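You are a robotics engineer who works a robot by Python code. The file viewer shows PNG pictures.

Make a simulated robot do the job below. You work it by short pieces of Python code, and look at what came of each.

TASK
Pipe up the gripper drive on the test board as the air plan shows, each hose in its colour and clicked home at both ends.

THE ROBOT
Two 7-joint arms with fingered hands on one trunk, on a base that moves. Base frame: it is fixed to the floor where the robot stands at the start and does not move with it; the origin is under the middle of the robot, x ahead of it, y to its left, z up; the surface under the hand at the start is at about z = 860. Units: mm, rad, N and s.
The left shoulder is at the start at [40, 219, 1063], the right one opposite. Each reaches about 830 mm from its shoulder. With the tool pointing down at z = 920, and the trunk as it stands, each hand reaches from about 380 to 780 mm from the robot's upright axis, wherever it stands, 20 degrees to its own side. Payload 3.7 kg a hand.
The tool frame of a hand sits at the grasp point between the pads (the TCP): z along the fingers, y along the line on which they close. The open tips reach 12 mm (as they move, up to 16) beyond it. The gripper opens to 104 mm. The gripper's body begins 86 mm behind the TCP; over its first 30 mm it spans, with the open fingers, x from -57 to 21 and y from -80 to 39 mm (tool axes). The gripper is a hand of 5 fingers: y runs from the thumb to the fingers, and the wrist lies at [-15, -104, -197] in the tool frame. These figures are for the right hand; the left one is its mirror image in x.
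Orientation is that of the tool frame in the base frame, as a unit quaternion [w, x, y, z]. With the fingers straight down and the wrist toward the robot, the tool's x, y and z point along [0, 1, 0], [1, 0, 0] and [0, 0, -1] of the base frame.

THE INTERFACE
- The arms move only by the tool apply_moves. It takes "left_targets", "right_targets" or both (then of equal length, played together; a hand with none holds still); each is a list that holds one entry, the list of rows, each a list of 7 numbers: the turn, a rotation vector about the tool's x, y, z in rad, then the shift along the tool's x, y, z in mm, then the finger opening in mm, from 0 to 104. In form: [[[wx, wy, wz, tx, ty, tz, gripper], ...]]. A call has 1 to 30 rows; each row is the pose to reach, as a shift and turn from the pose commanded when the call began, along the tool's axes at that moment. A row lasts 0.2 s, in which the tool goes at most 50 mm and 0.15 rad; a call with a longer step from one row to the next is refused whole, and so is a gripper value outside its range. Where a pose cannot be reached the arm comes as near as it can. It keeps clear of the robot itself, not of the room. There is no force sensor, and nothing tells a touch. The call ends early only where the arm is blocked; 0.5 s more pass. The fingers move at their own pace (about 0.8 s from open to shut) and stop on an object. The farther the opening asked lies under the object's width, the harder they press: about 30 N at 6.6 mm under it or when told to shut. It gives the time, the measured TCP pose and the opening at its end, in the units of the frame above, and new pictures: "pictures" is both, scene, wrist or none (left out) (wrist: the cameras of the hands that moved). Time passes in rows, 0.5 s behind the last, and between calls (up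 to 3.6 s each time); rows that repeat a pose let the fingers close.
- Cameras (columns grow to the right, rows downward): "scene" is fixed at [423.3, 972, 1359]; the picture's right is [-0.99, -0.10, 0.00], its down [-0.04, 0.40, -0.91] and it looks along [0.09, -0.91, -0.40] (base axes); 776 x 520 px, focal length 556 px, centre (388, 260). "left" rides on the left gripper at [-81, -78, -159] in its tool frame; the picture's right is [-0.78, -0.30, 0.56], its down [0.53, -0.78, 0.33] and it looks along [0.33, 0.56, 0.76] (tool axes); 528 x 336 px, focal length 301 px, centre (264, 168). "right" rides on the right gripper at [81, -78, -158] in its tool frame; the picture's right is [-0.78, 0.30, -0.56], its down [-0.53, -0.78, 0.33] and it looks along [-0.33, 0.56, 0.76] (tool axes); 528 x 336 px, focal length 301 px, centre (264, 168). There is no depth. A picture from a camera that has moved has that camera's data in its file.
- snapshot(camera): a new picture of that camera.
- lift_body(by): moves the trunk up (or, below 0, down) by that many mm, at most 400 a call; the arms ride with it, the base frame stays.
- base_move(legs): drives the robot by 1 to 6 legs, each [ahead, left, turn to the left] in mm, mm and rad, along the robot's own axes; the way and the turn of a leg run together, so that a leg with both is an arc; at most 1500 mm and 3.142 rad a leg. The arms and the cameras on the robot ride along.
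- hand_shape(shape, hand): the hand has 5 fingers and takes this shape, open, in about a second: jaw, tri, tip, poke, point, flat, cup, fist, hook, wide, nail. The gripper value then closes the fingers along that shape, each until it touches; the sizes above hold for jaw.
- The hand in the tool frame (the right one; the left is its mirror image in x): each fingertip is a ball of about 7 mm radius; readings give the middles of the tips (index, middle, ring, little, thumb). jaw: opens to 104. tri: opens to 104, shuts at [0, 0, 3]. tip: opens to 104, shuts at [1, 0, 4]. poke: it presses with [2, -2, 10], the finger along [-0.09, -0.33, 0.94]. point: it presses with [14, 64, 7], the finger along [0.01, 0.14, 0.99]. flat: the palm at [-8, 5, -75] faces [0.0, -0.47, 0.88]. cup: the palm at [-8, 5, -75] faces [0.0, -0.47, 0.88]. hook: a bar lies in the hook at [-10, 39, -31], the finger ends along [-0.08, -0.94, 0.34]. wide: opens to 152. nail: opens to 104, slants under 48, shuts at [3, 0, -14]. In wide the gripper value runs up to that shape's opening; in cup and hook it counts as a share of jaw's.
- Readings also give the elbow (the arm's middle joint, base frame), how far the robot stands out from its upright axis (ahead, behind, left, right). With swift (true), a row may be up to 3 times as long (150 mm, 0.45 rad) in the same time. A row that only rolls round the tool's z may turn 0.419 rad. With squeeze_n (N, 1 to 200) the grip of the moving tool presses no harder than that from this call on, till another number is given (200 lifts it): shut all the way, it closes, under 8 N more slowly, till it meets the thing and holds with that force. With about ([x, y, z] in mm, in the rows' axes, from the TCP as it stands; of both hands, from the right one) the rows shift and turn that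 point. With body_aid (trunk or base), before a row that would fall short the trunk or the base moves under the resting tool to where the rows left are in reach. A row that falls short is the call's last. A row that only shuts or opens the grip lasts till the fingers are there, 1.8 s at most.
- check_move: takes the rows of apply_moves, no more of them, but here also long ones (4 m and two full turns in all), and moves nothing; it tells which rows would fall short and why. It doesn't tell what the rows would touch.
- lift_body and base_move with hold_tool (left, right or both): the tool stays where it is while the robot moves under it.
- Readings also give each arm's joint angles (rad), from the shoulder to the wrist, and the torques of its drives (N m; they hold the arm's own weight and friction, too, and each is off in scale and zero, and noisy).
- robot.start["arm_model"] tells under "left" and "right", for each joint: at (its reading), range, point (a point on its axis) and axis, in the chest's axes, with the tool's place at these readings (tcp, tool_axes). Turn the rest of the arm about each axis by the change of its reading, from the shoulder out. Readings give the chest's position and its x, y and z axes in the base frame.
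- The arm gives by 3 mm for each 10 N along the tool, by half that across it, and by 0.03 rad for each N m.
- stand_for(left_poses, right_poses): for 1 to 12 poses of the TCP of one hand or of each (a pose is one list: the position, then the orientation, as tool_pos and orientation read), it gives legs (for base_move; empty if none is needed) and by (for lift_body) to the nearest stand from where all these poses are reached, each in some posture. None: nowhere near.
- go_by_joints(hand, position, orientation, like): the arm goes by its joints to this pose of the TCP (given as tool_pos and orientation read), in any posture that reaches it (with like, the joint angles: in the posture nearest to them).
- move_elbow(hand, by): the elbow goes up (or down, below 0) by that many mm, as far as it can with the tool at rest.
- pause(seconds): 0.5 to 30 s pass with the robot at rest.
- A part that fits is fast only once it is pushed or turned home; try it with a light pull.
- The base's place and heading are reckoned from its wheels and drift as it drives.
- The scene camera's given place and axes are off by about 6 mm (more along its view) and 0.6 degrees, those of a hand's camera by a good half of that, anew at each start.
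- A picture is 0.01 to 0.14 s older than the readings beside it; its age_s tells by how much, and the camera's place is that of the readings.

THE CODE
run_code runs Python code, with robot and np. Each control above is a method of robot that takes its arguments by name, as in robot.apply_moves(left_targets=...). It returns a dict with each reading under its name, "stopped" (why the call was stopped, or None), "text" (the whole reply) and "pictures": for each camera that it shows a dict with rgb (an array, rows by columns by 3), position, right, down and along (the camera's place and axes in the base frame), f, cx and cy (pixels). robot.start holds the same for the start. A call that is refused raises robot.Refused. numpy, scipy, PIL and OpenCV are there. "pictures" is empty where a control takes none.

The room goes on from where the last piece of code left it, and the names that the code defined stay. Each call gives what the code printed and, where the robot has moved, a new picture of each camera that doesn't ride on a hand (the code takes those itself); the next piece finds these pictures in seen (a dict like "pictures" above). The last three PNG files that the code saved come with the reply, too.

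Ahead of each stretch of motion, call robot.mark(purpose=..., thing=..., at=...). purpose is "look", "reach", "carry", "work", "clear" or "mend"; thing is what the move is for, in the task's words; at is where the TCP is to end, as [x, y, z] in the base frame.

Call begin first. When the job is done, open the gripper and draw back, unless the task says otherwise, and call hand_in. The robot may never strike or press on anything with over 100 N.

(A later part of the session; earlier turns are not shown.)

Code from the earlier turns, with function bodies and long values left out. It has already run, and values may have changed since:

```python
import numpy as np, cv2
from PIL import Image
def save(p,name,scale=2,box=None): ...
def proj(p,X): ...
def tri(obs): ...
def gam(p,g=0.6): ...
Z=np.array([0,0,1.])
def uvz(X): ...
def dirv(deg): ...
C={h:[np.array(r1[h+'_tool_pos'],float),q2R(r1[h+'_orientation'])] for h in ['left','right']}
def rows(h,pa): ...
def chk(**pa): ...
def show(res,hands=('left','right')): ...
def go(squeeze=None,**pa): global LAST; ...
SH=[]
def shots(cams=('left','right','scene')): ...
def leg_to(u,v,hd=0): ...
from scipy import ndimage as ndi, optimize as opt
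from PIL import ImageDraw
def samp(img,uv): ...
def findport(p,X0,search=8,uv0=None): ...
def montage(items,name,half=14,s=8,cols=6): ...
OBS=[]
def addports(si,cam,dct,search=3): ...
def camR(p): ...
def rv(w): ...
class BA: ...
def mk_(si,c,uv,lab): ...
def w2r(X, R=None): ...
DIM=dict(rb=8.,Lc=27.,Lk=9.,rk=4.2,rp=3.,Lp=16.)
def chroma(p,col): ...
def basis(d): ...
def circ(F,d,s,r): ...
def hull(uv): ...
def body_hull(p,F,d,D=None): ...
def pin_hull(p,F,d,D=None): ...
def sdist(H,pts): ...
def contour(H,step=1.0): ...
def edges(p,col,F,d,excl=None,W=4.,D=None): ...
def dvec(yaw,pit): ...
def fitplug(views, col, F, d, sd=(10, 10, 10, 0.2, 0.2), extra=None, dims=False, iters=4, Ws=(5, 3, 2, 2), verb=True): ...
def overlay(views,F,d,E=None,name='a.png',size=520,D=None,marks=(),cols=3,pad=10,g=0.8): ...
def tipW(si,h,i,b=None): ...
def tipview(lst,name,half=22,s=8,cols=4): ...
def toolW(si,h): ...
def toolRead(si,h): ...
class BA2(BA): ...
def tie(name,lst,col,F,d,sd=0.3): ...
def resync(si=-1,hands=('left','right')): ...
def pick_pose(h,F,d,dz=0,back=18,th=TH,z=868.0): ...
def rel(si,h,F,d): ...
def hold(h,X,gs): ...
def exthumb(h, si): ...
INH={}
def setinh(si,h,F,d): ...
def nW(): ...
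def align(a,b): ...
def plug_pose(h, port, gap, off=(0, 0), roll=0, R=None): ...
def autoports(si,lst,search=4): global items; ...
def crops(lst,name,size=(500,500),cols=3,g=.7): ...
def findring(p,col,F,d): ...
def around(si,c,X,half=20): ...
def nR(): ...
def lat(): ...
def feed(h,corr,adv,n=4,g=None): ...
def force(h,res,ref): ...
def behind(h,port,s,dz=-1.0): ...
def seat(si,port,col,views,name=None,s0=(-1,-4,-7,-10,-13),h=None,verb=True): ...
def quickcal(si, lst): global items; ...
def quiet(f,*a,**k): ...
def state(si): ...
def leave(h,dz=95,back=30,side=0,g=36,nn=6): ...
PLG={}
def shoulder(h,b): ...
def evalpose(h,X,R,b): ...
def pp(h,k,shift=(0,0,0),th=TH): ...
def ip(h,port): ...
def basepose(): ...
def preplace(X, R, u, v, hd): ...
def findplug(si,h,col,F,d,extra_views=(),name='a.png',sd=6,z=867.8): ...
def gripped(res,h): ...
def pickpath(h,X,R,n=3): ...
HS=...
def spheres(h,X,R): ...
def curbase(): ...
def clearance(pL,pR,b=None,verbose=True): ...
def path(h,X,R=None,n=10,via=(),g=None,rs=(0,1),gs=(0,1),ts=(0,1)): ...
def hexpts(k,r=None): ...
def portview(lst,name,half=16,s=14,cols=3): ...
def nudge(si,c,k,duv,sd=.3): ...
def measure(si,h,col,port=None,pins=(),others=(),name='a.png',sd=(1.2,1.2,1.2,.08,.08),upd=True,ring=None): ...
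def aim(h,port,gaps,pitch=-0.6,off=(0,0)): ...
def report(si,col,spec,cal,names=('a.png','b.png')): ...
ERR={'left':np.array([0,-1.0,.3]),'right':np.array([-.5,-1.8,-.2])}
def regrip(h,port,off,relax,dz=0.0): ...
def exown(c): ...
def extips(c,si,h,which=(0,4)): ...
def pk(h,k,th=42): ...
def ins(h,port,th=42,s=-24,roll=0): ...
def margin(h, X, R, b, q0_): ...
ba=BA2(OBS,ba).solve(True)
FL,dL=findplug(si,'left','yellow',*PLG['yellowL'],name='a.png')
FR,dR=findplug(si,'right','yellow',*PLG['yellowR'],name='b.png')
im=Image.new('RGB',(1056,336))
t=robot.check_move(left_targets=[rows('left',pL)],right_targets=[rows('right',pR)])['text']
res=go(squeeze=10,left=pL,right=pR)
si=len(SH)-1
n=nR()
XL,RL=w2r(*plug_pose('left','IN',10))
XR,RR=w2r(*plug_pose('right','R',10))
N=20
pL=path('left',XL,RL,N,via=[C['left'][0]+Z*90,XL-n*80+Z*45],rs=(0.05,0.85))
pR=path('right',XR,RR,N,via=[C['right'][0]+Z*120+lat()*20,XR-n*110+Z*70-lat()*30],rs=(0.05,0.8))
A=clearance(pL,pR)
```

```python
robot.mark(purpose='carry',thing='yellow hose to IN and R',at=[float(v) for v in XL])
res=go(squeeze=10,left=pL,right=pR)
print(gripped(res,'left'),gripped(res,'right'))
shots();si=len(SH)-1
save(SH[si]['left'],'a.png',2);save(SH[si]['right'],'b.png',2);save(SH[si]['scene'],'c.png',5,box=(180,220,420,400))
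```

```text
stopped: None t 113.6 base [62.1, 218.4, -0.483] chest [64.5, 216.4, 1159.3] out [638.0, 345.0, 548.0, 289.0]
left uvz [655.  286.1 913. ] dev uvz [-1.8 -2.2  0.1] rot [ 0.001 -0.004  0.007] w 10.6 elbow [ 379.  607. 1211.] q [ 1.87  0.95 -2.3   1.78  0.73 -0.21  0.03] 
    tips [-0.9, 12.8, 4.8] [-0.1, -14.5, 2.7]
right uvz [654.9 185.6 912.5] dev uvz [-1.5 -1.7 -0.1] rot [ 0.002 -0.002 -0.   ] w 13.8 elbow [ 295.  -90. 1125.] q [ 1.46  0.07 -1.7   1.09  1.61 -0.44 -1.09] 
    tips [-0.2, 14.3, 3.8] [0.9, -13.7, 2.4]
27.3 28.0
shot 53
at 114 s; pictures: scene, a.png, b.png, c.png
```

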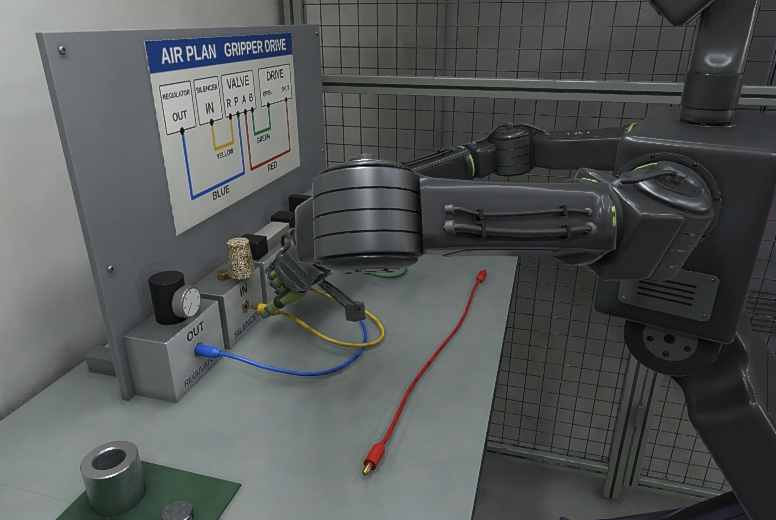

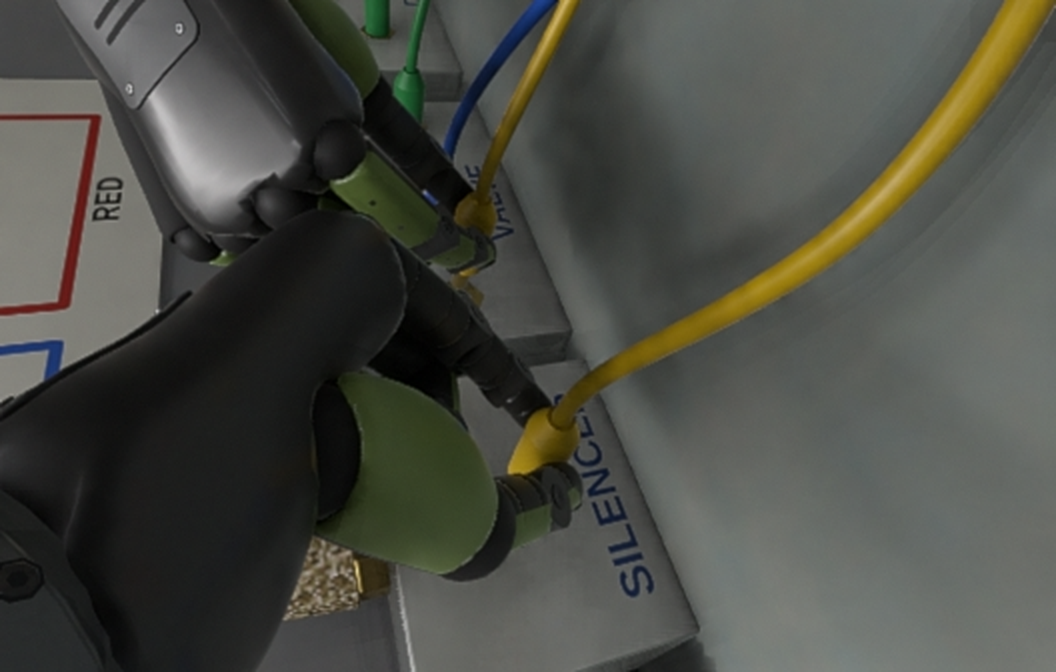

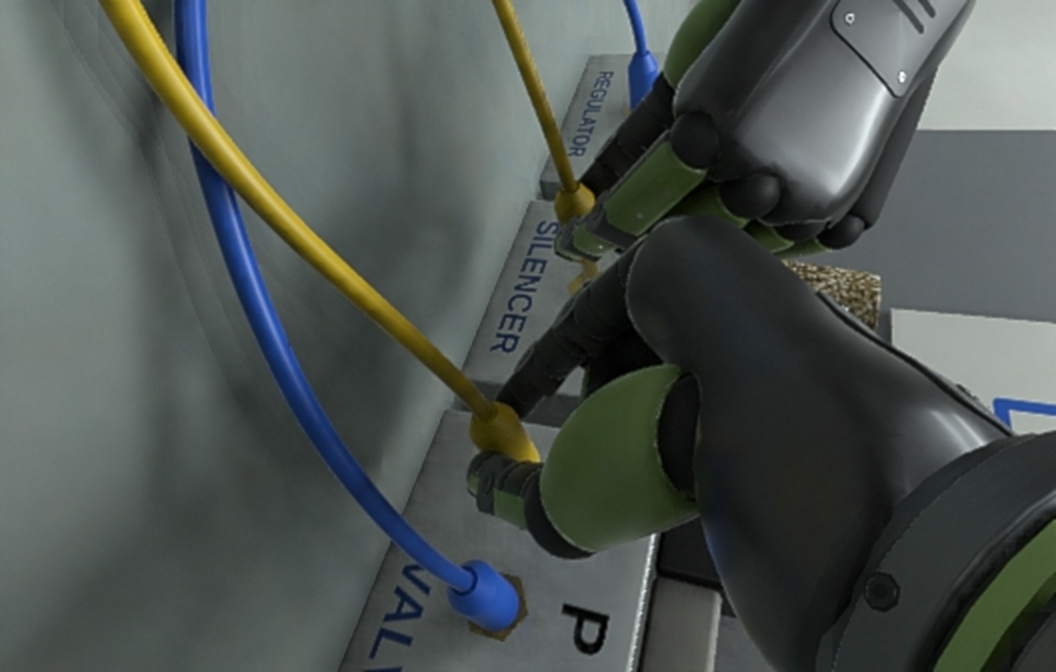

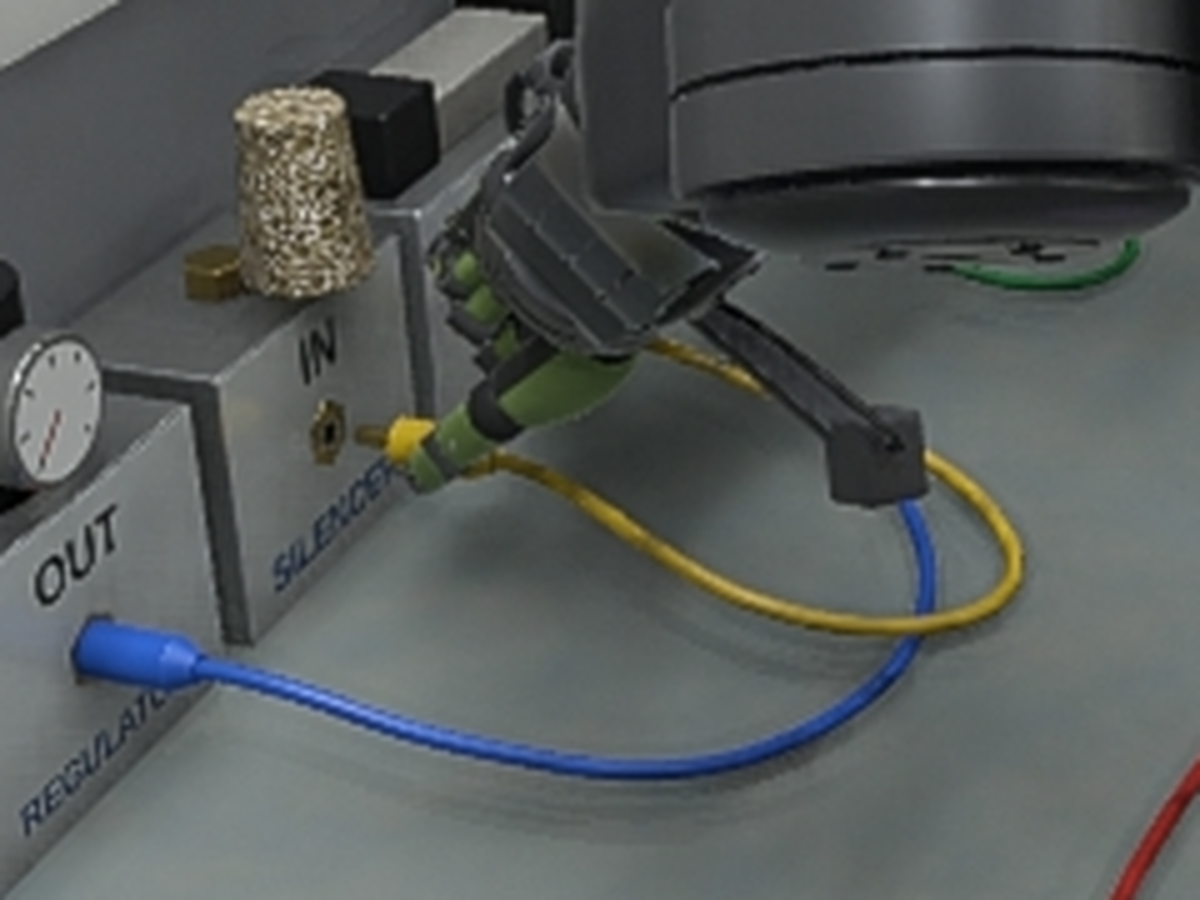

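```python
portview([(si,'left','R'),(si,'right','IN'),(si,'right','P'),(si,'scene','IN'),(si,'left','OPEN'),(si,'left','B')],'a.png',half=16,s=14)
measure(si,'left','yellow','IN',others=['scene','right'],name='b.png',upd=False)
measure(si,'right','yellow','R',others=['left'],name='c.png',upd=False)
```

```text
yellow front [715.22 167.88 910.4 ] uvz [672.9  294.82 910.4 ] yaw -11.4 pitch 3.0 sig [0.41 0.41 0.32] [1.  0.8] n [53, 15, 18] rms [np.float64(0.3), np.float64(0.68), np.float64(0.47)] []
  ring [280.8 208.9] 0.23 extra res [-0.3  0.4] tips [array([-16.5, -14.1,  -1.8]), array([-18. ,  13. ,   0.3])]
  IN: gap 13.51  ball left -0.47 up 1.38   yaw -0.8 pitch 3.0
yellow front [701.53  65.86 909.89] uvz [677.95 192.01 909.89] yaw -13.3 pitch 7.0 sig [0.34 0.46 0.43] [1.2 1.1] n [49, 19] rms [np.float64(0.33), np.float64(0.4)] []
  ring [237.7 200.7] 0 extra res [] tips [array([-20.5,  13.8,   1.9]), array([-22.2, -14. ,   2.2])]
  R: gap 8.24  ball left -1.41 up 1.78   yaw -2.7 pitch 7.0
at 114 s; pictures: a.png, b.png, c.png
```

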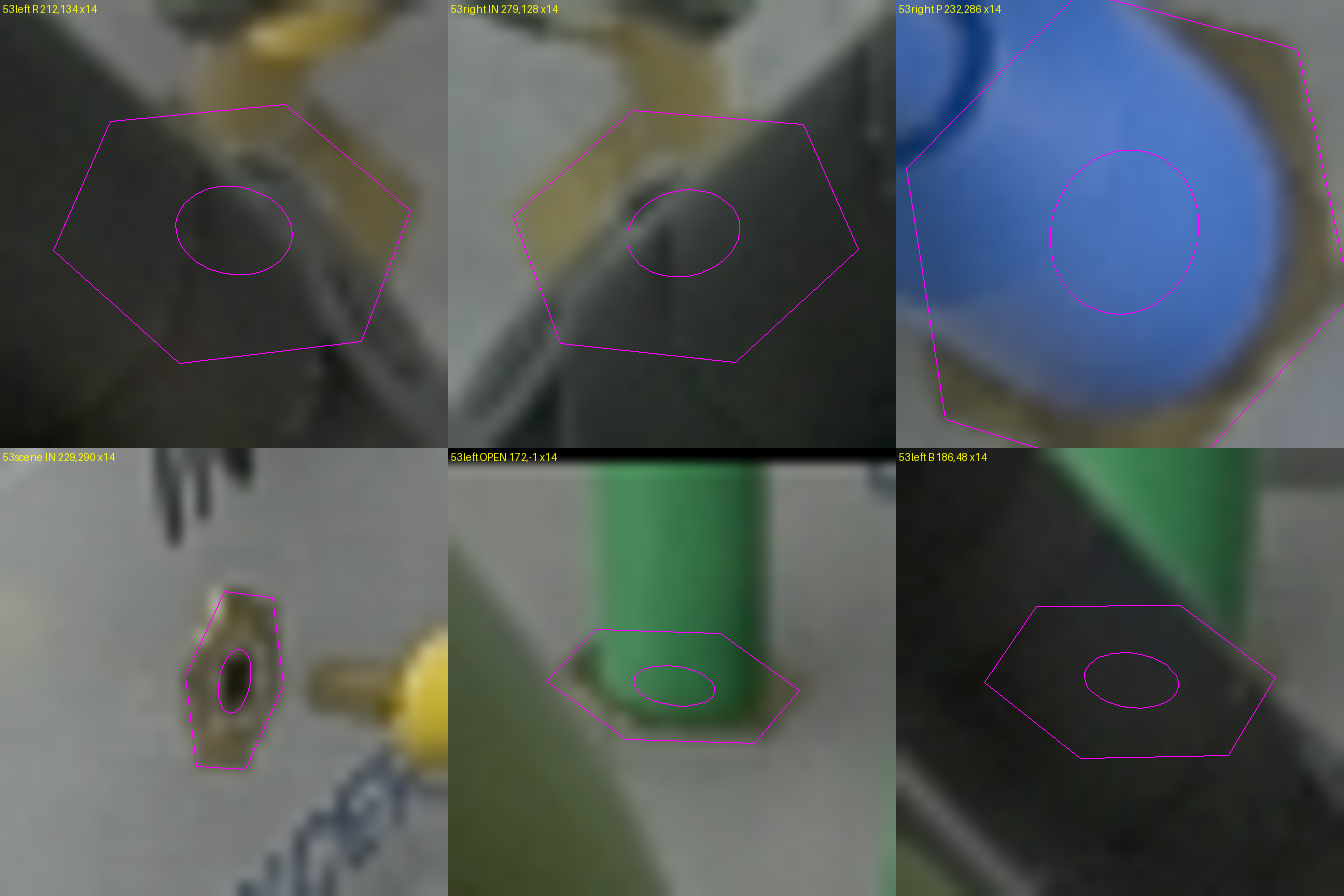

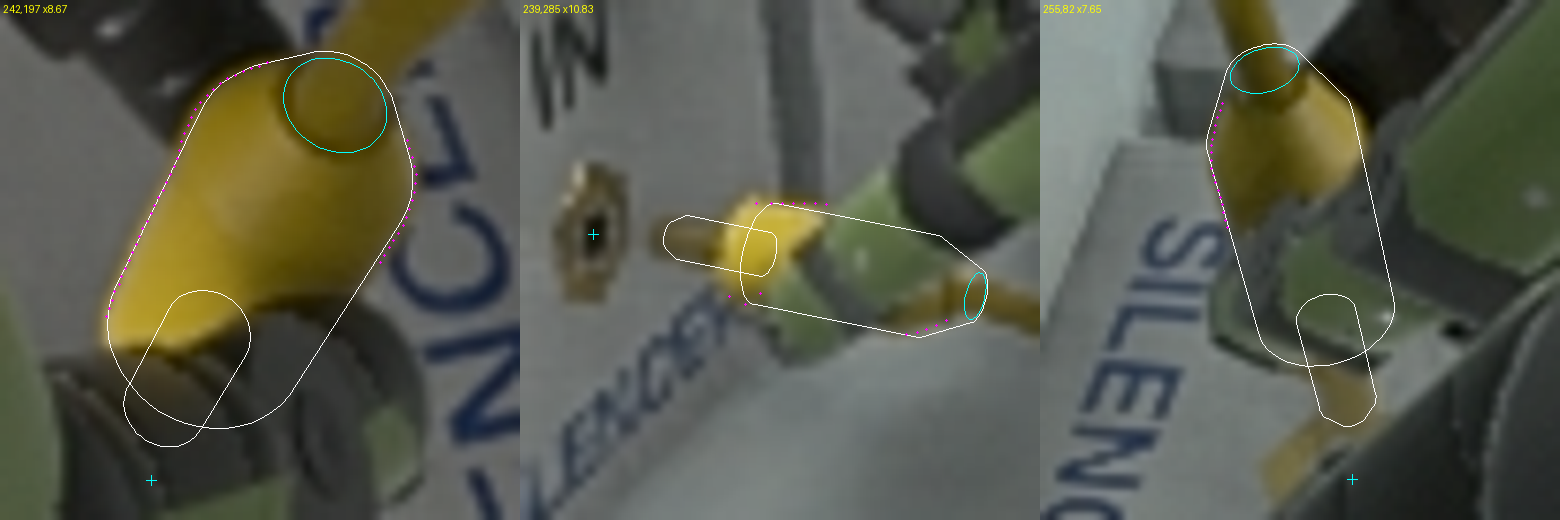

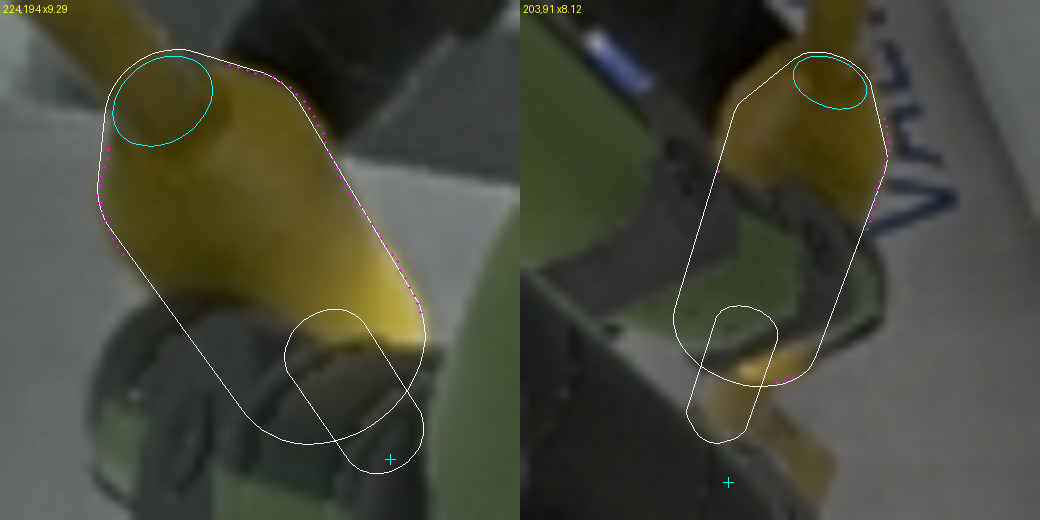

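```python
def hexfit(si,c,k,d0=(0,0),verb=True,use=None):
    p=ba.cam(si,c);H=proj(p,hexpts(k));cen=H.mean(0);ch=chroma(p,'yellow');lum=p['rgb'].astype(float).mean(2);I=p['rgb'].astype(float)
    sh=np.array(d0,float)
    for it in range(3):
        A=[];b=[];used=[]
        for i in range(6):
            if use is not None and i not in use: continue
            a_,b_=H[i],H[(i+1)%6];t=(b_-a_);L=np.linalg.norm(t);t/=L;nn=np.array([t[1],-t[0]]);nn*=np.sign(nn@(a_-cen))
            for s in np.arange(1.5,L-1.4,1.):
                q=a_+t*s+sh;r=np.arange(-2.5,2.6,.25);pts=q+r[:,None]*nn
                if pts.min()<1 or pts[:,0].max()>p['rgb'].shape[1]-2 or pts[:,1].max()>p['rgb'].shape[0]-2: continue
                v=samp(np.stack([ch,lum,I[...,2]],-1),pts);ci,co=v[:3,0].mean(),v[-3:,0].mean();li,lo=v[:3,1].mean(),v[-3:,1].mean()
                if ci-co<10 or lo<li*.95 or abs(co)>9 or ci>60: continue
                w=(v[:,2]-v[:3,2].mean())/(v[-3:,2].mean()-v[:3,2].mean());e=r[0]+(1-w).sum()*.25-.125
                A.append(nn);b.append(e+sh@nn);used.append(i)
        if len(b)<3: print(si,c,k,'too few');return None
        A=np.array(A);b=np.array(b);o=opt.least_squares(lambda x:np.r_[(A@x-b)/.25,(x-d0)/1.5],sh,loss='soft_l1');sh=o.x
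    sg=np.sqrt(np.diag(np.linalg.inv(A.T@A/.25**2/3+np.eye(2)/2.25)))
    if verb: print(si,c,k,'shift',sh.round(2),'sd',sg.round(2),'edges',{i:used.count(i) for i in set(used)},'res',np.abs(A@sh-b).mean().round(2))
    return sh,sg
for c,k,d0 in [('left','R',(.7,-1.1)),('right','IN',(-.3,-.8)),('right','P',(-.3,-.9)),('left','OPEN',(.5,-.8))]: hexfit(si,c,k,d0)
hexfit(50,'left','R');hexfit(50,'right','A');hexfit(50,'left','P');hexfit(50,'right','OPEN')
crops([(si,'left',(262,192,302,232)),(si,'left',(218,88,258,128)),(si,'left',(214,120,254,160)),(si,'right',(222,188,262,228)),(si,'right',(266,80,306,120)),(si,'right',(274,116,314,156))],'a.png',size=(520,520),g=.55)
crops([(si,'scene',(238,294,268,324))],'b.png',size=(600,600),g=.7)
```

```text
53 left R shift [ 0.89 -1.54] sd [0.16 0.19] edges {0: 5, 5: 9} res 0.07
53 right IN shift [-0.18 -0.75] sd [0.18 0.21] edges {0: 9, 5: 4} res 0.06
53 right P shift [-0.12 -0.11] sd [0.11 0.1 ] edges {1: 3, 2: 8, 3: 10, 4: 13, 5: 1} res 0.16
53 left OPEN shift [ 0.18 -0.28] sd [0.33 0.33] edges {0: 1, 3: 3, 5: 1} res 0.19
50 left R shift [-0.05  0.03] sd [0.08 0.09] edges {0: 9, 1: 8, 2: 10, 3: 9, 4: 8, 5: 9} res 0.08
50 right A shift [-0.07 -0.06] sd [0.13 0.09] edges {0: 7, 1: 6, 2: 4, 3: 7, 4: 7, 5: 4} res 0.23
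50 left P too few
50 right OPEN shift [ 0.29 -0.17] sd [0.1  0.09] edges {1: 8, 2: 9, 3: 12, 4: 9, 5: 4} res 0.2
at 114 s; pictures: a.png, b.png
```

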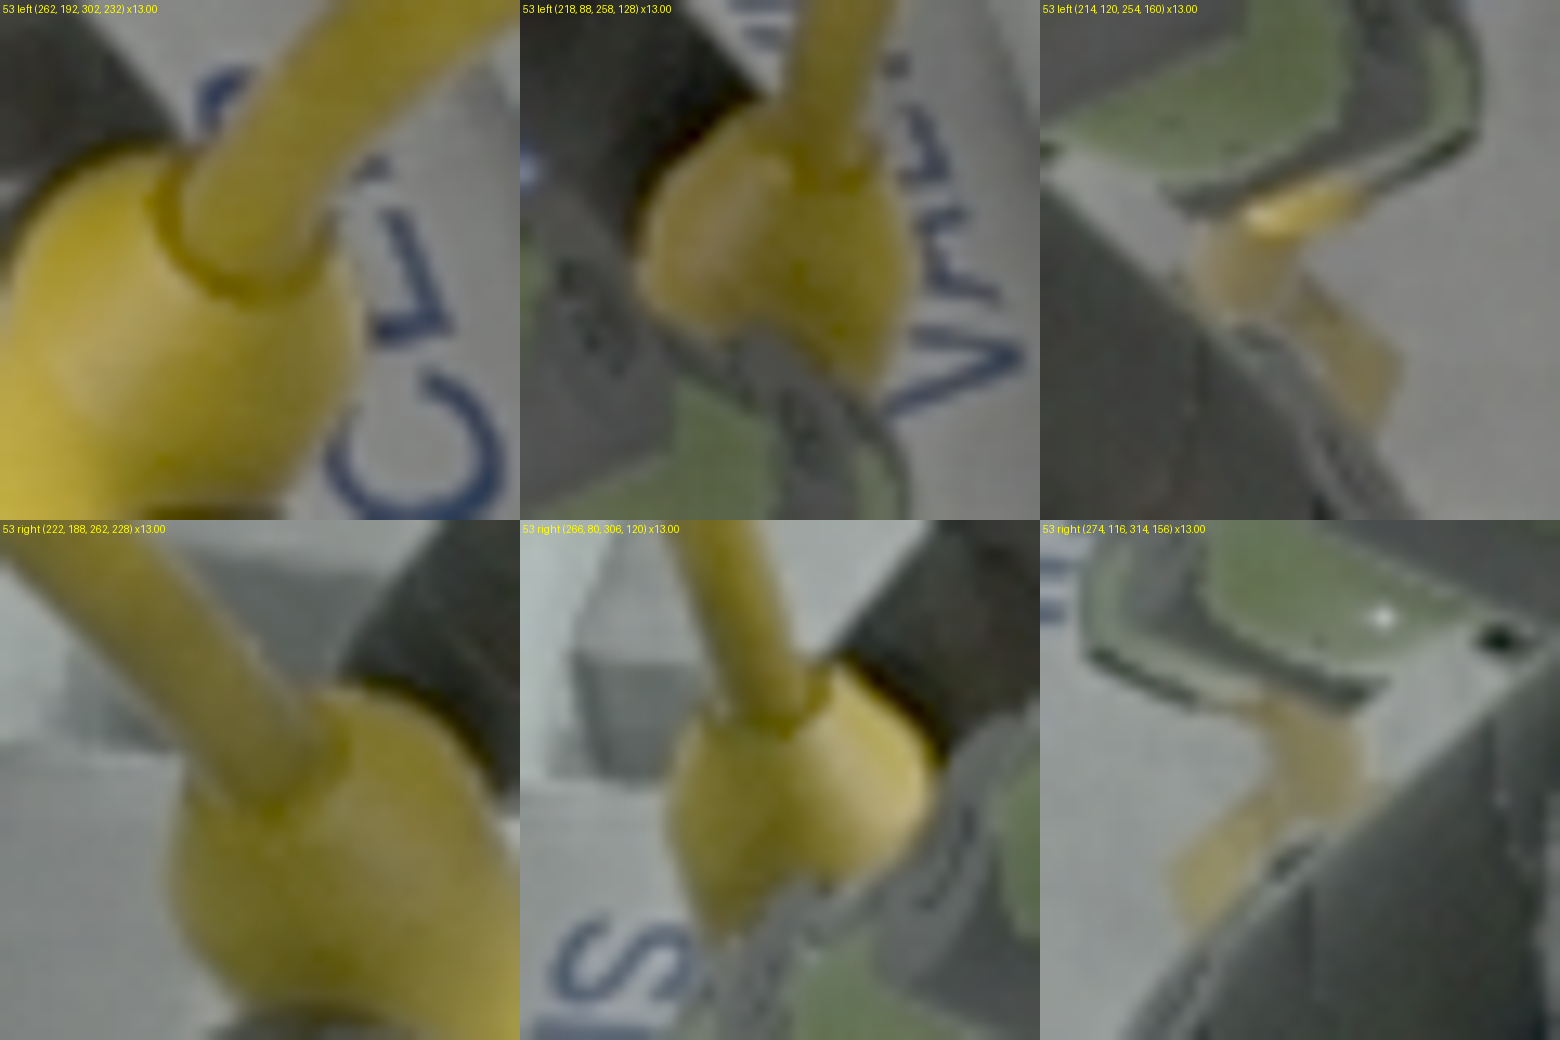

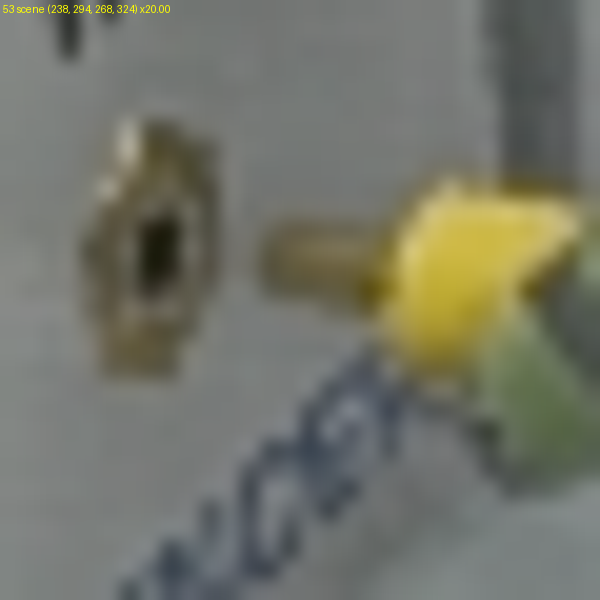

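```python
def hexcal(si,lst,verb=True):
    # pose of the hand cameras of one shot from hexagon edges, the rest of the fit held
    ob=[]
    for c,k,d0 in lst:
        r=hexfit(si,c,k,d0,verb=verb)
        if r is not None: ob.append((si,c,k,proj(ba.cam(si,c),ba.pt(k))+r[0],float(max(.15,r[1].max()))))
    for h in {o[1] for o in ob}:
        if (si,h) not in ba.ix:
            ba.ix[(si,h)]=slice(len(ba.x),len(ba.x)+6);ba.x=np.r_[ba.x,np.zeros(6)];ba.x0=np.r_[ba.x0,np.zeros(6)];ba.sd=np.r_[ba.sd,[.55]*3+[.0015]*3]
        sl=ba.ix[(si,h)];sd=ba.sd[sl]
        def rs(y):
            x=ba.x.copy();x[sl]=y*sd;c=ba.cam(si,h,x)
            return np.r_[np.concatenate([(proj(c,ba.pt(o[2]))-o[3])/o[4] for o in ob if o[1]==h]),y]
        o=opt.least_squares(rs,np.zeros(6),method='lm');ba.x[sl]=o.x*sd
        if verb: print(h,'corr',ba.x[sl].round(4),'res',o.fun[:-6].round(1))
    return ob
def measure2(si,h,col,port,pts=(),others=(),name='a.png',sd=(2,2,2,.12,.12),upd=True,ct=.5):
    T,R=ba.tool(si,h);F=T+R@INH[h][0];d=R@INH[h][1];own=ba.cam(si,h)
    v=[(own,exthumb(h,si))]+[(ba.cam(si,c),extips(c,si,h)) for c in others]
    pc=[(ba.cam(si,p[0]),p[1],np.array(p[2]),np.array(p[3]) if len(p)>3 else .4) for p in pts];mid=(ba.tip(si,h,0)+ba.tip(si,h,4))/2
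    def extra(F,d):
        o=[(proj(p,F+d*s)-uv)/sg for p,s,uv,sg in pc];a,b=basis(d);o.append([(mid-F)@a/ct,(mid-F)@b/1.5])
        return np.concatenate(o)
    if pc:
        x0=np.r_[F,np.arctan2(d[1],d[0]),np.arcsin(d[2])];o=opt.least_squares(lambda x:np.r_[extra(x[:3],dvec(*x[3:])),(x-x0)/np.array(sd)],x0);F,d=o.x[:3],dvec(*o.x[3:])
        e=F+d*13-ba.pt(port);n=nW();print(f'  marks only: gap {-e@n-3.5:.2f} left {e@np.cross(Z,n):.2f} up {e[2]:.2f} yaw {np.degrees(np.arcsin(d@np.cross(Z,n))):.1f} pitch {np.degrees(np.arcsin(d[2])):.1f}')
    F,d,E,D=fitplug(v,col,F,d,sd=sd,extra=extra,verb=True,iters=3,Ws=(3,2,2))
    print('  extra res',np.round(extra(F,d),1),'tips',rel(si,h,F,d))
    if upd: setinh(si,h,F,d)
    n=nW();e=F+d*DIM['Lp']-ba.pt(port);eb=F+d*13-ba.pt(port)
    print(f'  {port}: gap {-e@n:.2f}  ball left {eb@np.cross(Z,n):.2f} up {eb[2]:.2f}   yaw {np.degrees(np.arcsin(d@np.cross(Z,n))):.1f} pitch {np.degrees(np.arcsin(d[2])):.1f}')
    overlay(v,F,d,E,name,marks=[circ(F,d,-36,3.65),ba.pt(port)],pad=6)
    return F,d
OBS+=hexcal(si,[('left','R',(.7,-1.1)),('right','IN',(-.3,-.8)),('right','P',(-.3,-.5)),('left','OPEN',(.5,-.8))])
items=[];autoports(51,{'left':['IN'],'right':['SHUT']});print([i[2] for i in items])
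ba=BA2(OBS,ba).solve(False);print(ba.g(('st',3)),ba.g((53,'left')).round(4),ba.g((53,'right')).round(4))
measure2(si,'left','yellow','IN',pts=[('left',-36,(280.7,208.2)),('right',-36,(284.8,93.5),.5),('right',13,(295.4,135.2),(.4,.7)),('scene',13,(253.0,307.0),(.4,.2))],others=['scene','right'],name='a.png')
measure2(si,'right','yellow','R',pts=[('right',-36,(242.6,205.1),.6),('left',-36,(241.1,99.5),.5),('left',13,(229.6,140.9),(.4,.7))],others=['left'],name='b.png')
```

```text
53 left R shift [ 0.89 -1.54] sd [0.16 0.19] edges {0: 5, 5: 9} res 0.07
53 right IN shift [-0.18 -0.75] sd [0.18 0.21] edges {0: 9, 5: 4} res 0.06
53 right P shift [-0.12 -0.11] sd [0.11 0.1 ] edges {1: 3, 2: 8, 3: 10, 4: 13, 5: 1} res 0.16
53 left OPEN shift [ 0.18 -0.28] sd [0.33 0.33] edges {0: 1, 3: 3, 5: 1} res 0.19
right corr [ 0.716  -0.0877 -0.0515  0.0006 -0.0001 -0.0009] res [ 0.3  1.1 -0.1 -0.4]
left corr [ 0.8712  0.8144  0.8926  0.0003 -0.0004 -0.0006] res [-0.8  1.3  0.9 -1.2]
['51leftIN [0.3 0.9]', '51rightSHUT [-0.6 -0.6]']
[ 0.4178 -1.2584 -0.    ] [ 0.5066  0.4436  0.7199  0.0003 -0.0003 -0.0005] [ 0.0162  0.0513 -0.083   0.0005 -0.0001 -0.0002]
  marks only: gap 10.45 left -0.17 up 1.39 yaw 0.1 pitch 3.0
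yellow front [718.03 167.36 910.58] uvz [675.77 294.82 910.58] yaw -11.0 pitch 3.2 sig [0.23 0.25 0.16] [0.5 0.4] n [54, 16, 17] rms [np.float64(0.39), np.float64(0.44), np.float64(0.16)] []
  extra res [ 0.2  0.8 -0.4 -0.5  0.  -0.9  0.6 -1.1  0.4 -0. ] tips [array([-17.9, -13.4,  -1.1]), array([-19.1,  13.7,   1. ])]
left in hand [13.14 -0.35 16.13] [0.76  0.018 0.649]
  IN: gap 10.67  ball left -0.38 up 1.61   yaw -0.4 pitch 3.2
  marks only: gap 7.74 left -0.41 up 0.89 yaw -1.3 pitch 4.8
yellow front [702.37  66.25 909.36] uvz [678.71 192.55 909.36] yaw -11.9 pitch 5.0 sig [0.24 0.23 0.18] [0.6 0.4] n [47, 21] rms [np.float64(0.28), np.float64(0.14)] []
  extra res [-0.7  0.7 -0.2  0.2  0.  -0.1  0.1  1.2] tips [array([-19.9,  13.9,   1.6]), array([-22.4, -13.8,   2. ])]
right in hand [-14.8    0.8   17.87] [-0.789  0.026  0.614]
  R: gap 7.42  ball left -0.57 up 0.79   yaw -1.3 pitch 5.0
at 114 s; pictures: a.png, b.png
```

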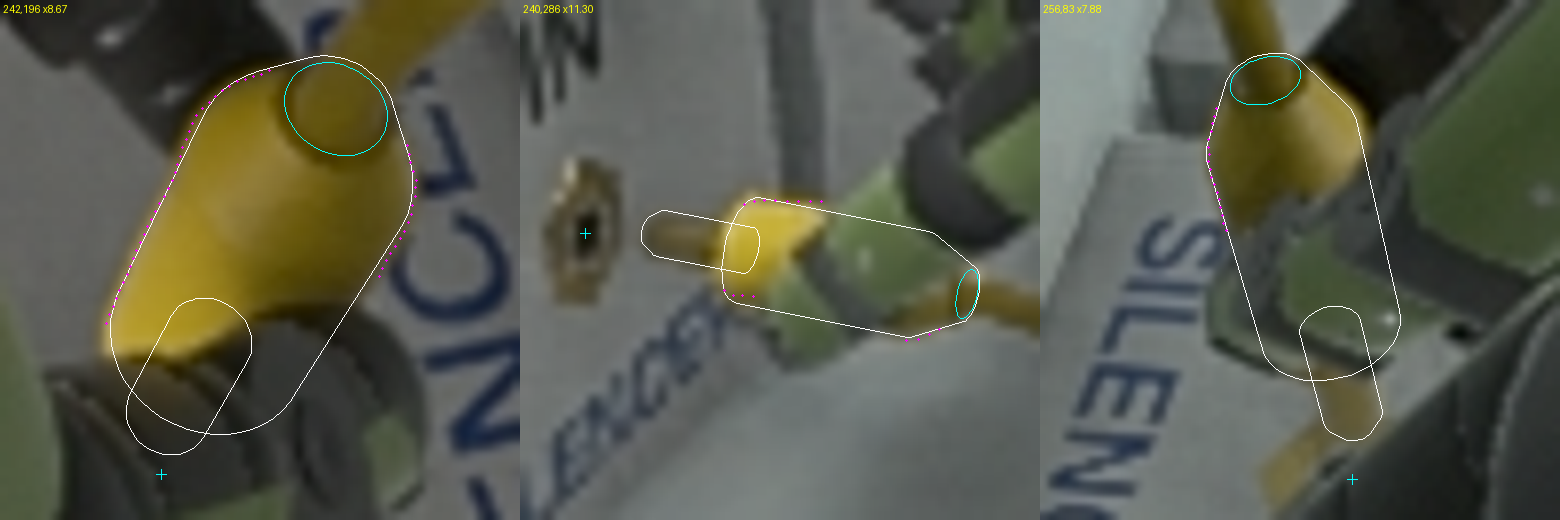

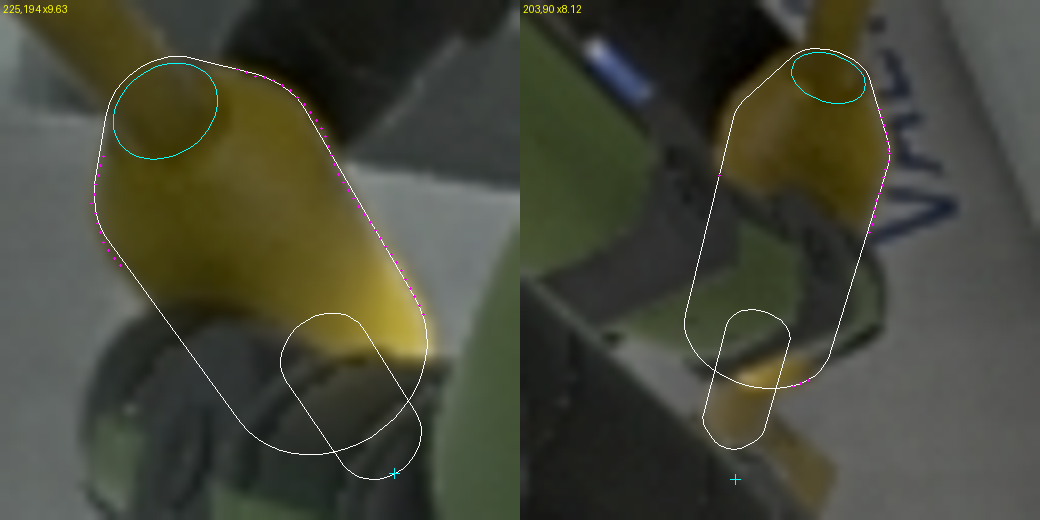

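```python
cs,cr,cl=ba.cam(53,'scene'),ba.cam(50,'right'),ba.cam(51,'left')
Xb,e=tri([(cs,np.array([241.5,273.2])),(cr,np.array([326.,43])),(cl,np.array([145.,57]))]);print('base',uvz(Xb).round(1),e,'r',13.5*((Xb-cs['position'])@cs['along'])/cs['f'])
Xt,e=tri([(cs,np.array([238.2,241.])),(cr,np.array([368.,40])),(cl,np.array([89.,57.3]))]);print('top',uvz(Xt).round(1),e,'r',11.2*((Xt-cs['position'])@cs['along'])/cs['f'])
def draw(si,c,box,s,name):
    p=ba.cam(si,c);t=Image.fromarray(gam(p,.6)).crop(box).resize(((box[2]-box[0])*s,(box[3]-box[1])*s),Image.BICUBIC);dr=ImageDraw.Draw(t)
    T,R=ba.tool(si,'left');hs=HS.copy();hs[:,0]*=-1
    for q in hs[:10]:
        X=T+R@q[:3];u=(proj(p,X)-box[:2])*s;r=q[3]*p['f']/((X-p['position'])@p['along'])*s;dr.ellipse([u[0]-r,u[1]-r,u[0]+r,u[1]+r],outline='cyan')
    for X,r in ((Xb,19.5),(Xt,16)):
        u=[tuple(v) for v in (proj(p,np.array([X+r*dirv(a) for a in range(0,360,15)]))-box[:2])*s];dr.line(u+u[:1],fill='magenta')
    t.save(name)
draw(53,'scene',(220,225,320,325),8,'a.png');draw(53,'right',(320,40,470,190),6,'b.png')
```

```text
base [703.1 294.  970.3] [array([0.6, 1. ]), array([0.8, 1. ]), array([-0.4,  0.4])] r 22.48416212693119
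top [ 702.8  294.2 1029.7] [array([0.1, 0. ]), array([-0.1,  0.4]), array([-0.2,  0.4])] r 18.171394059354988
at 114 s; pictures: a.png, b.png
```

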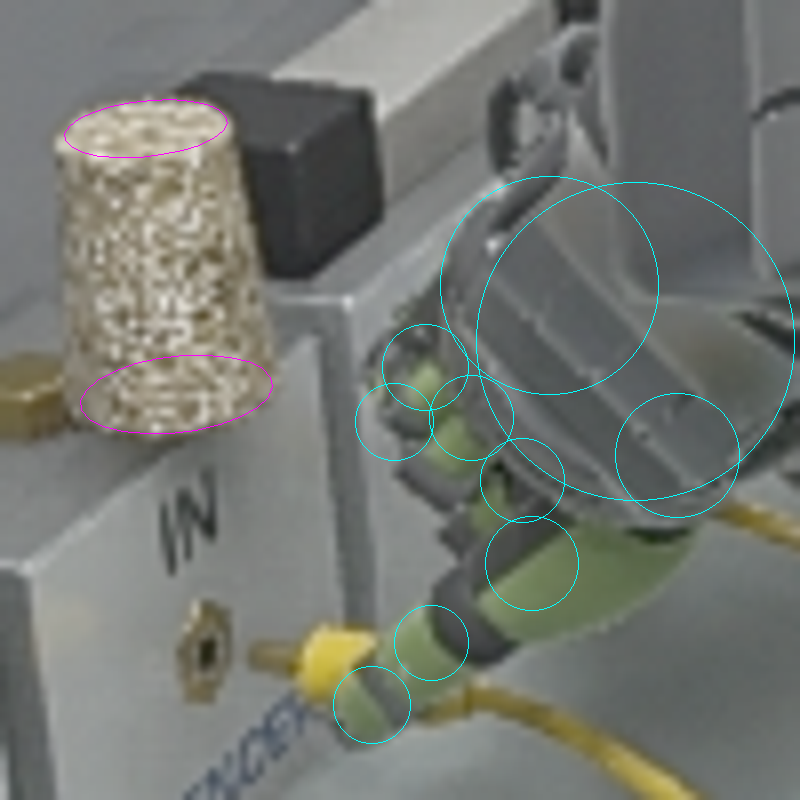

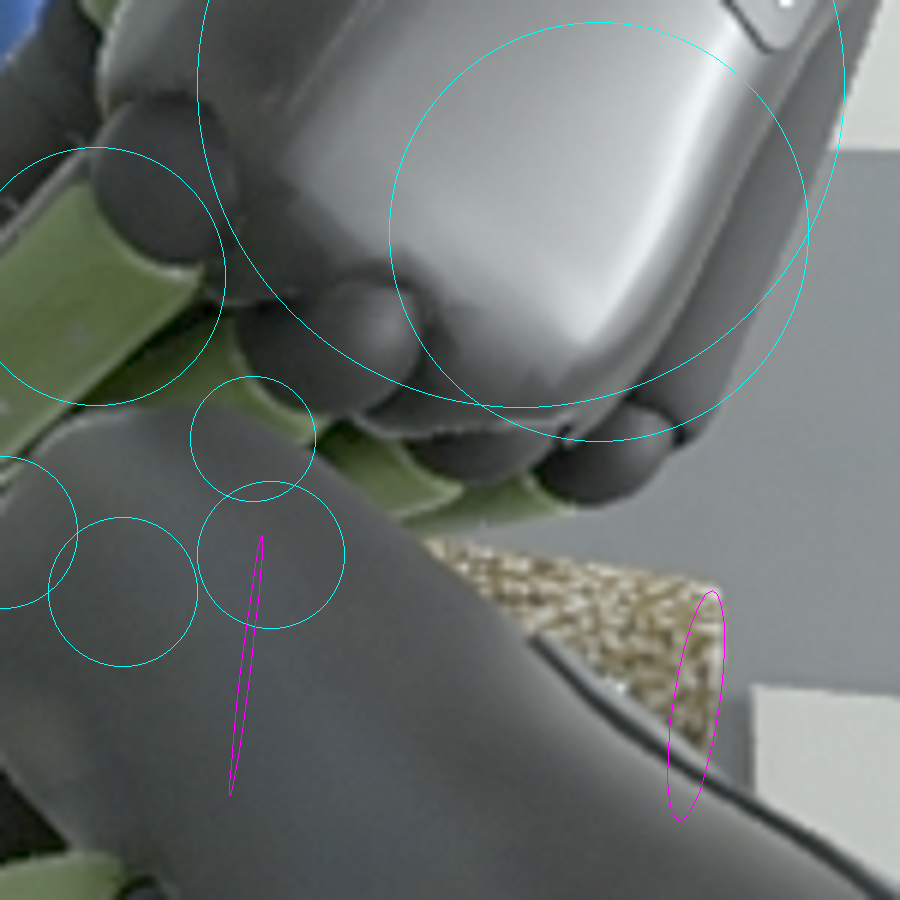

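```python
REF=SH[53]['res']
for h in ('left','right'):
    T,R=ba.tool(53,h);ERR[h]=uvz(w2r(T)-C[h][0]);print(h,ERR[h].round(1))
pL=feed('left',(0.38,-1.55),14.3,5);pR=feed('right',(0.55,-0.75),11.9,5)
robot.mark(purpose='work',thing='yellow hose plugs into IN and R',at=[float(v) for v in pL[-1][0]])
res=go(squeeze=10,left=pL,right=pR)
shots();si=len(SH)-1
for h in ('left','right'): print(h,force(h,res,REF),'moved',uvz(np.array(res[h+'_tool_pos'])-REF[h+'_tool_pos']).round(1))
crops([(si,'left',(245,190,305,250)),(si,'left',(204,100,264,160)),(si,'scene',(225,260,285,320)),(si,'right',(222,188,282,248)),(si,'right',(264,96,324,156))],'a.png',size=(480,480),g=.55)
```

```text
left [-1.1 -0.5  0.3]
right [-1.  -0.9 -0.2]
stopped: None t 115.1 base [62.1, 218.4, -0.483] chest [64.2, 216.6, 1159.3] out [649.0, 345.0, 540.0, 276.0]
left uvz [670.7 286.7 912.6] dev uvz [-0.3 -1.8  1.3] rot [-0.001  0.     0.002] w 10.6 elbow [ 385.  591. 1212.] q [ 1.89  0.9  -2.33  1.71  0.77 -0.16  0.02] 
    tips [-0.9, 12.8, 4.8] [-0.1, -14.5, 2.7]
right uvz [667.3 185.4 911.1] dev uvz [-1.  -2.2 -0.8] rot [ 0.001 -0.     0.001] w 13.8 elbow [ 297.  -79. 1113.] q [ 1.43  0.03 -1.66  1.    1.67 -0.48 -1.2 ] 
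    tips [0.4, 13.1, 4.2] [0.9, -13.7, 2.4]
shot 54
left [ 1.8 -0.5  0.2] moved [15.8  0.6 -0.4]
right [1.6 0.4 0.3] moved [12.4 -0.1 -1.4]
at 115 s; pictures: scene, a.png
```

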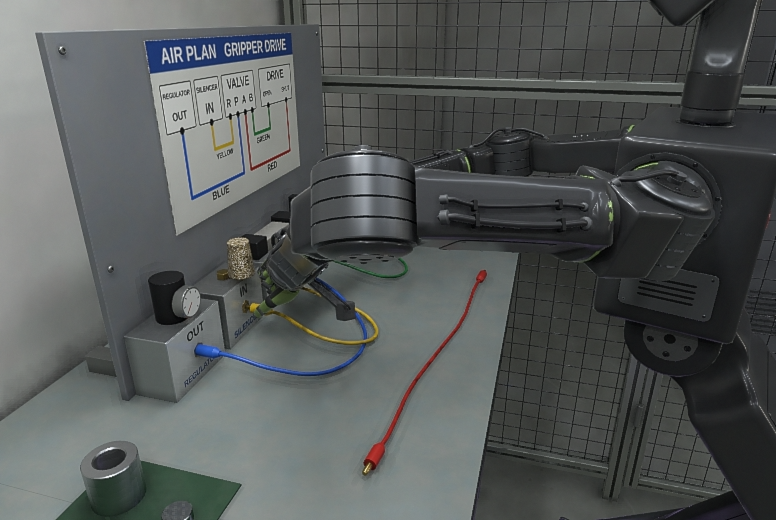

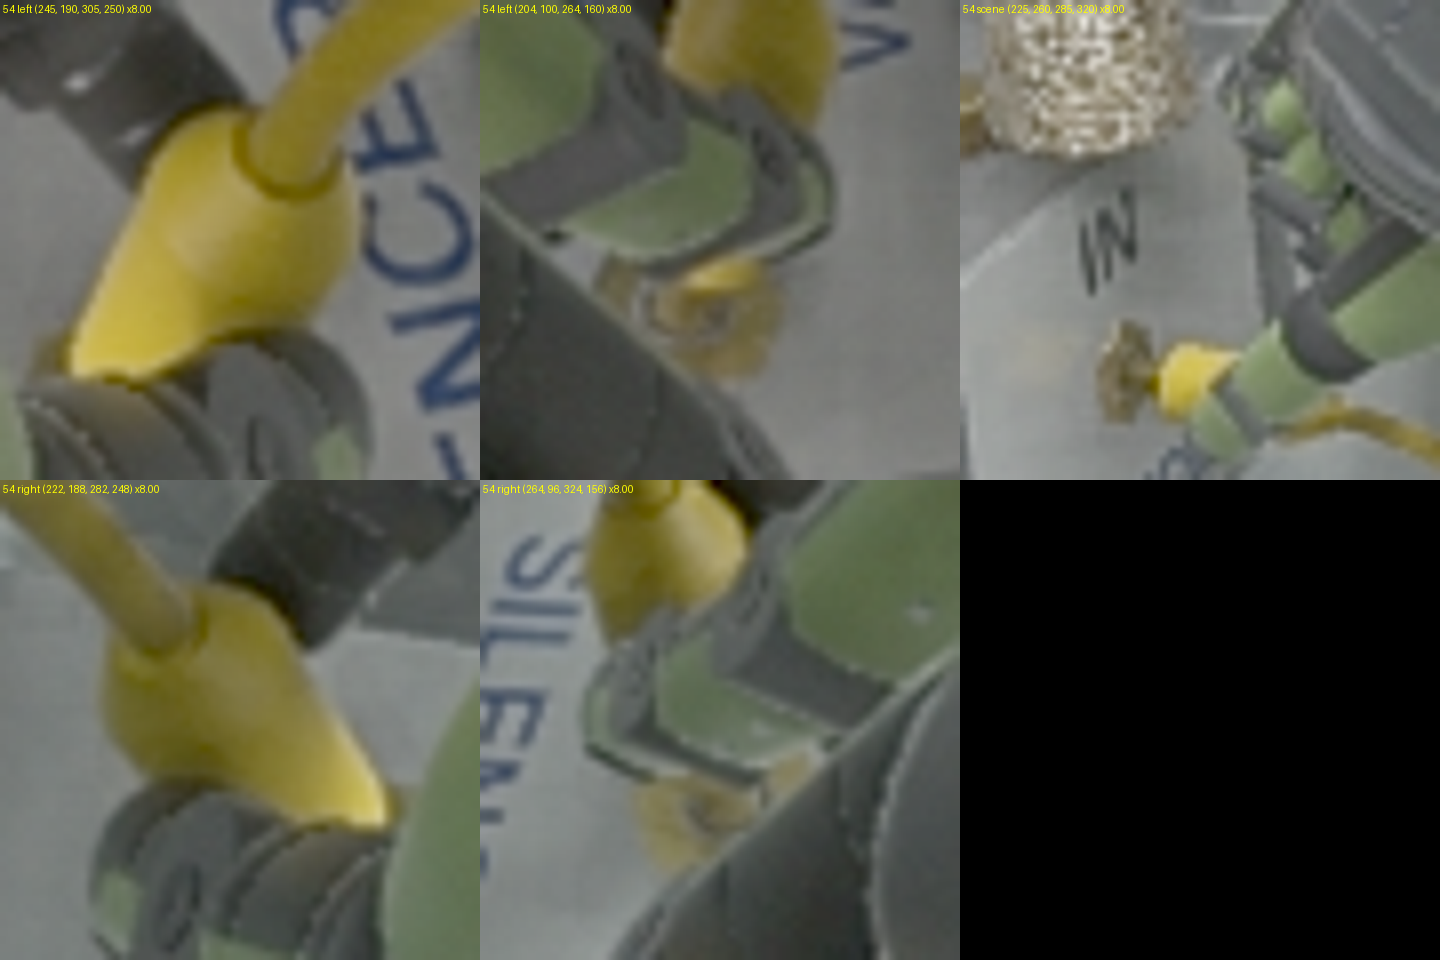

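```python
hexcal(si,[('left','R',(.3,-.5)),('right','IN',(0,-.5)),('right','P',(0,0))])
measure2(si,'left','yellow','IN',pts=[('left',-36,(280.8,208.4))],others=['scene','right'],name='a.png',sd=(1,1,1,.05,.05))
measure2(si,'right','yellow','R',pts=[('right',-36,(242.0,204.2),.6)],others=['left'],name='b.png',sd=(1,1,1,.05,.05))
```

```text
54 left R shift [-0.94 -1.22] sd [0.13 0.13] edges {0: 8, 1: 8, 3: 5, 5: 4} res 0.31
54 right IN shift [-0.1  -1.71] sd [0.18 0.2 ] edges {0: 1, 4: 4, 5: 7} res 0.25
54 right P shift [ 0.65 -1.11] sd [0.1  0.09] edges {1: 3, 2: 8, 3: 11, 4: 15, 5: 2} res 0.17
right corr [ 0.8937 -0.7959 -0.3341  0.0022 -0.0004 -0.0019] res [ 1.1  1.5 -0.7 -0.5]
left corr [ 0.7502  0.7446 -0.6263  0.0005  0.      0.0007] res [0.3 0.4]
  marks only: gap -4.77 left -0.20 up 0.34 yaw -0.2 pitch 3.0
yellow front [733.64 164.07 909.28] uvz [691.71 294.41 909.28] yaw -11.3 pitch 3.8 sig [0.38 0.4  0.31] [0.9 0.7] n [55, 14, 16] rms [np.float64(0.41), np.float64(0.66), np.float64(0.3)] []
  extra res [ 1.2 -0.1  1.   0.2] tips [array([-18.3, -13.1,  -0.8]), array([-19.5,  14. ,   1.4])]
left in hand [13.36  0.01 16.45] [0.768 0.02  0.64 ]
  IN: gap -5.26  ball left -0.79 up 0.43   yaw -0.6 pitch 3.8
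  marks only: gap -4.71 left -0.65 up -0.43 yaw -2.5 pitch 5.0
yellow front [714.34  64.35 908.74] uvz [690.82 192.85 908.74] yaw -11.7 pitch 5.9 sig [0.33 0.41 0.38] [1.  0.9] n [49, 20] rms [np.float64(0.32), np.float64(0.31)] []
  extra res [-0.4  2.2 -0.2  0.6] tips [array([-19.3,  13.2,   0.4]), array([-21.6, -13.4,   1.5])]
right in hand [-14.64   0.42  16.7 ] [-0.799  0.03   0.6  ]
  R: gap -4.66  ball left -0.18 up 0.37   yaw -1.1 pitch 5.9
at 115 s; pictures: a.png, b.png
```

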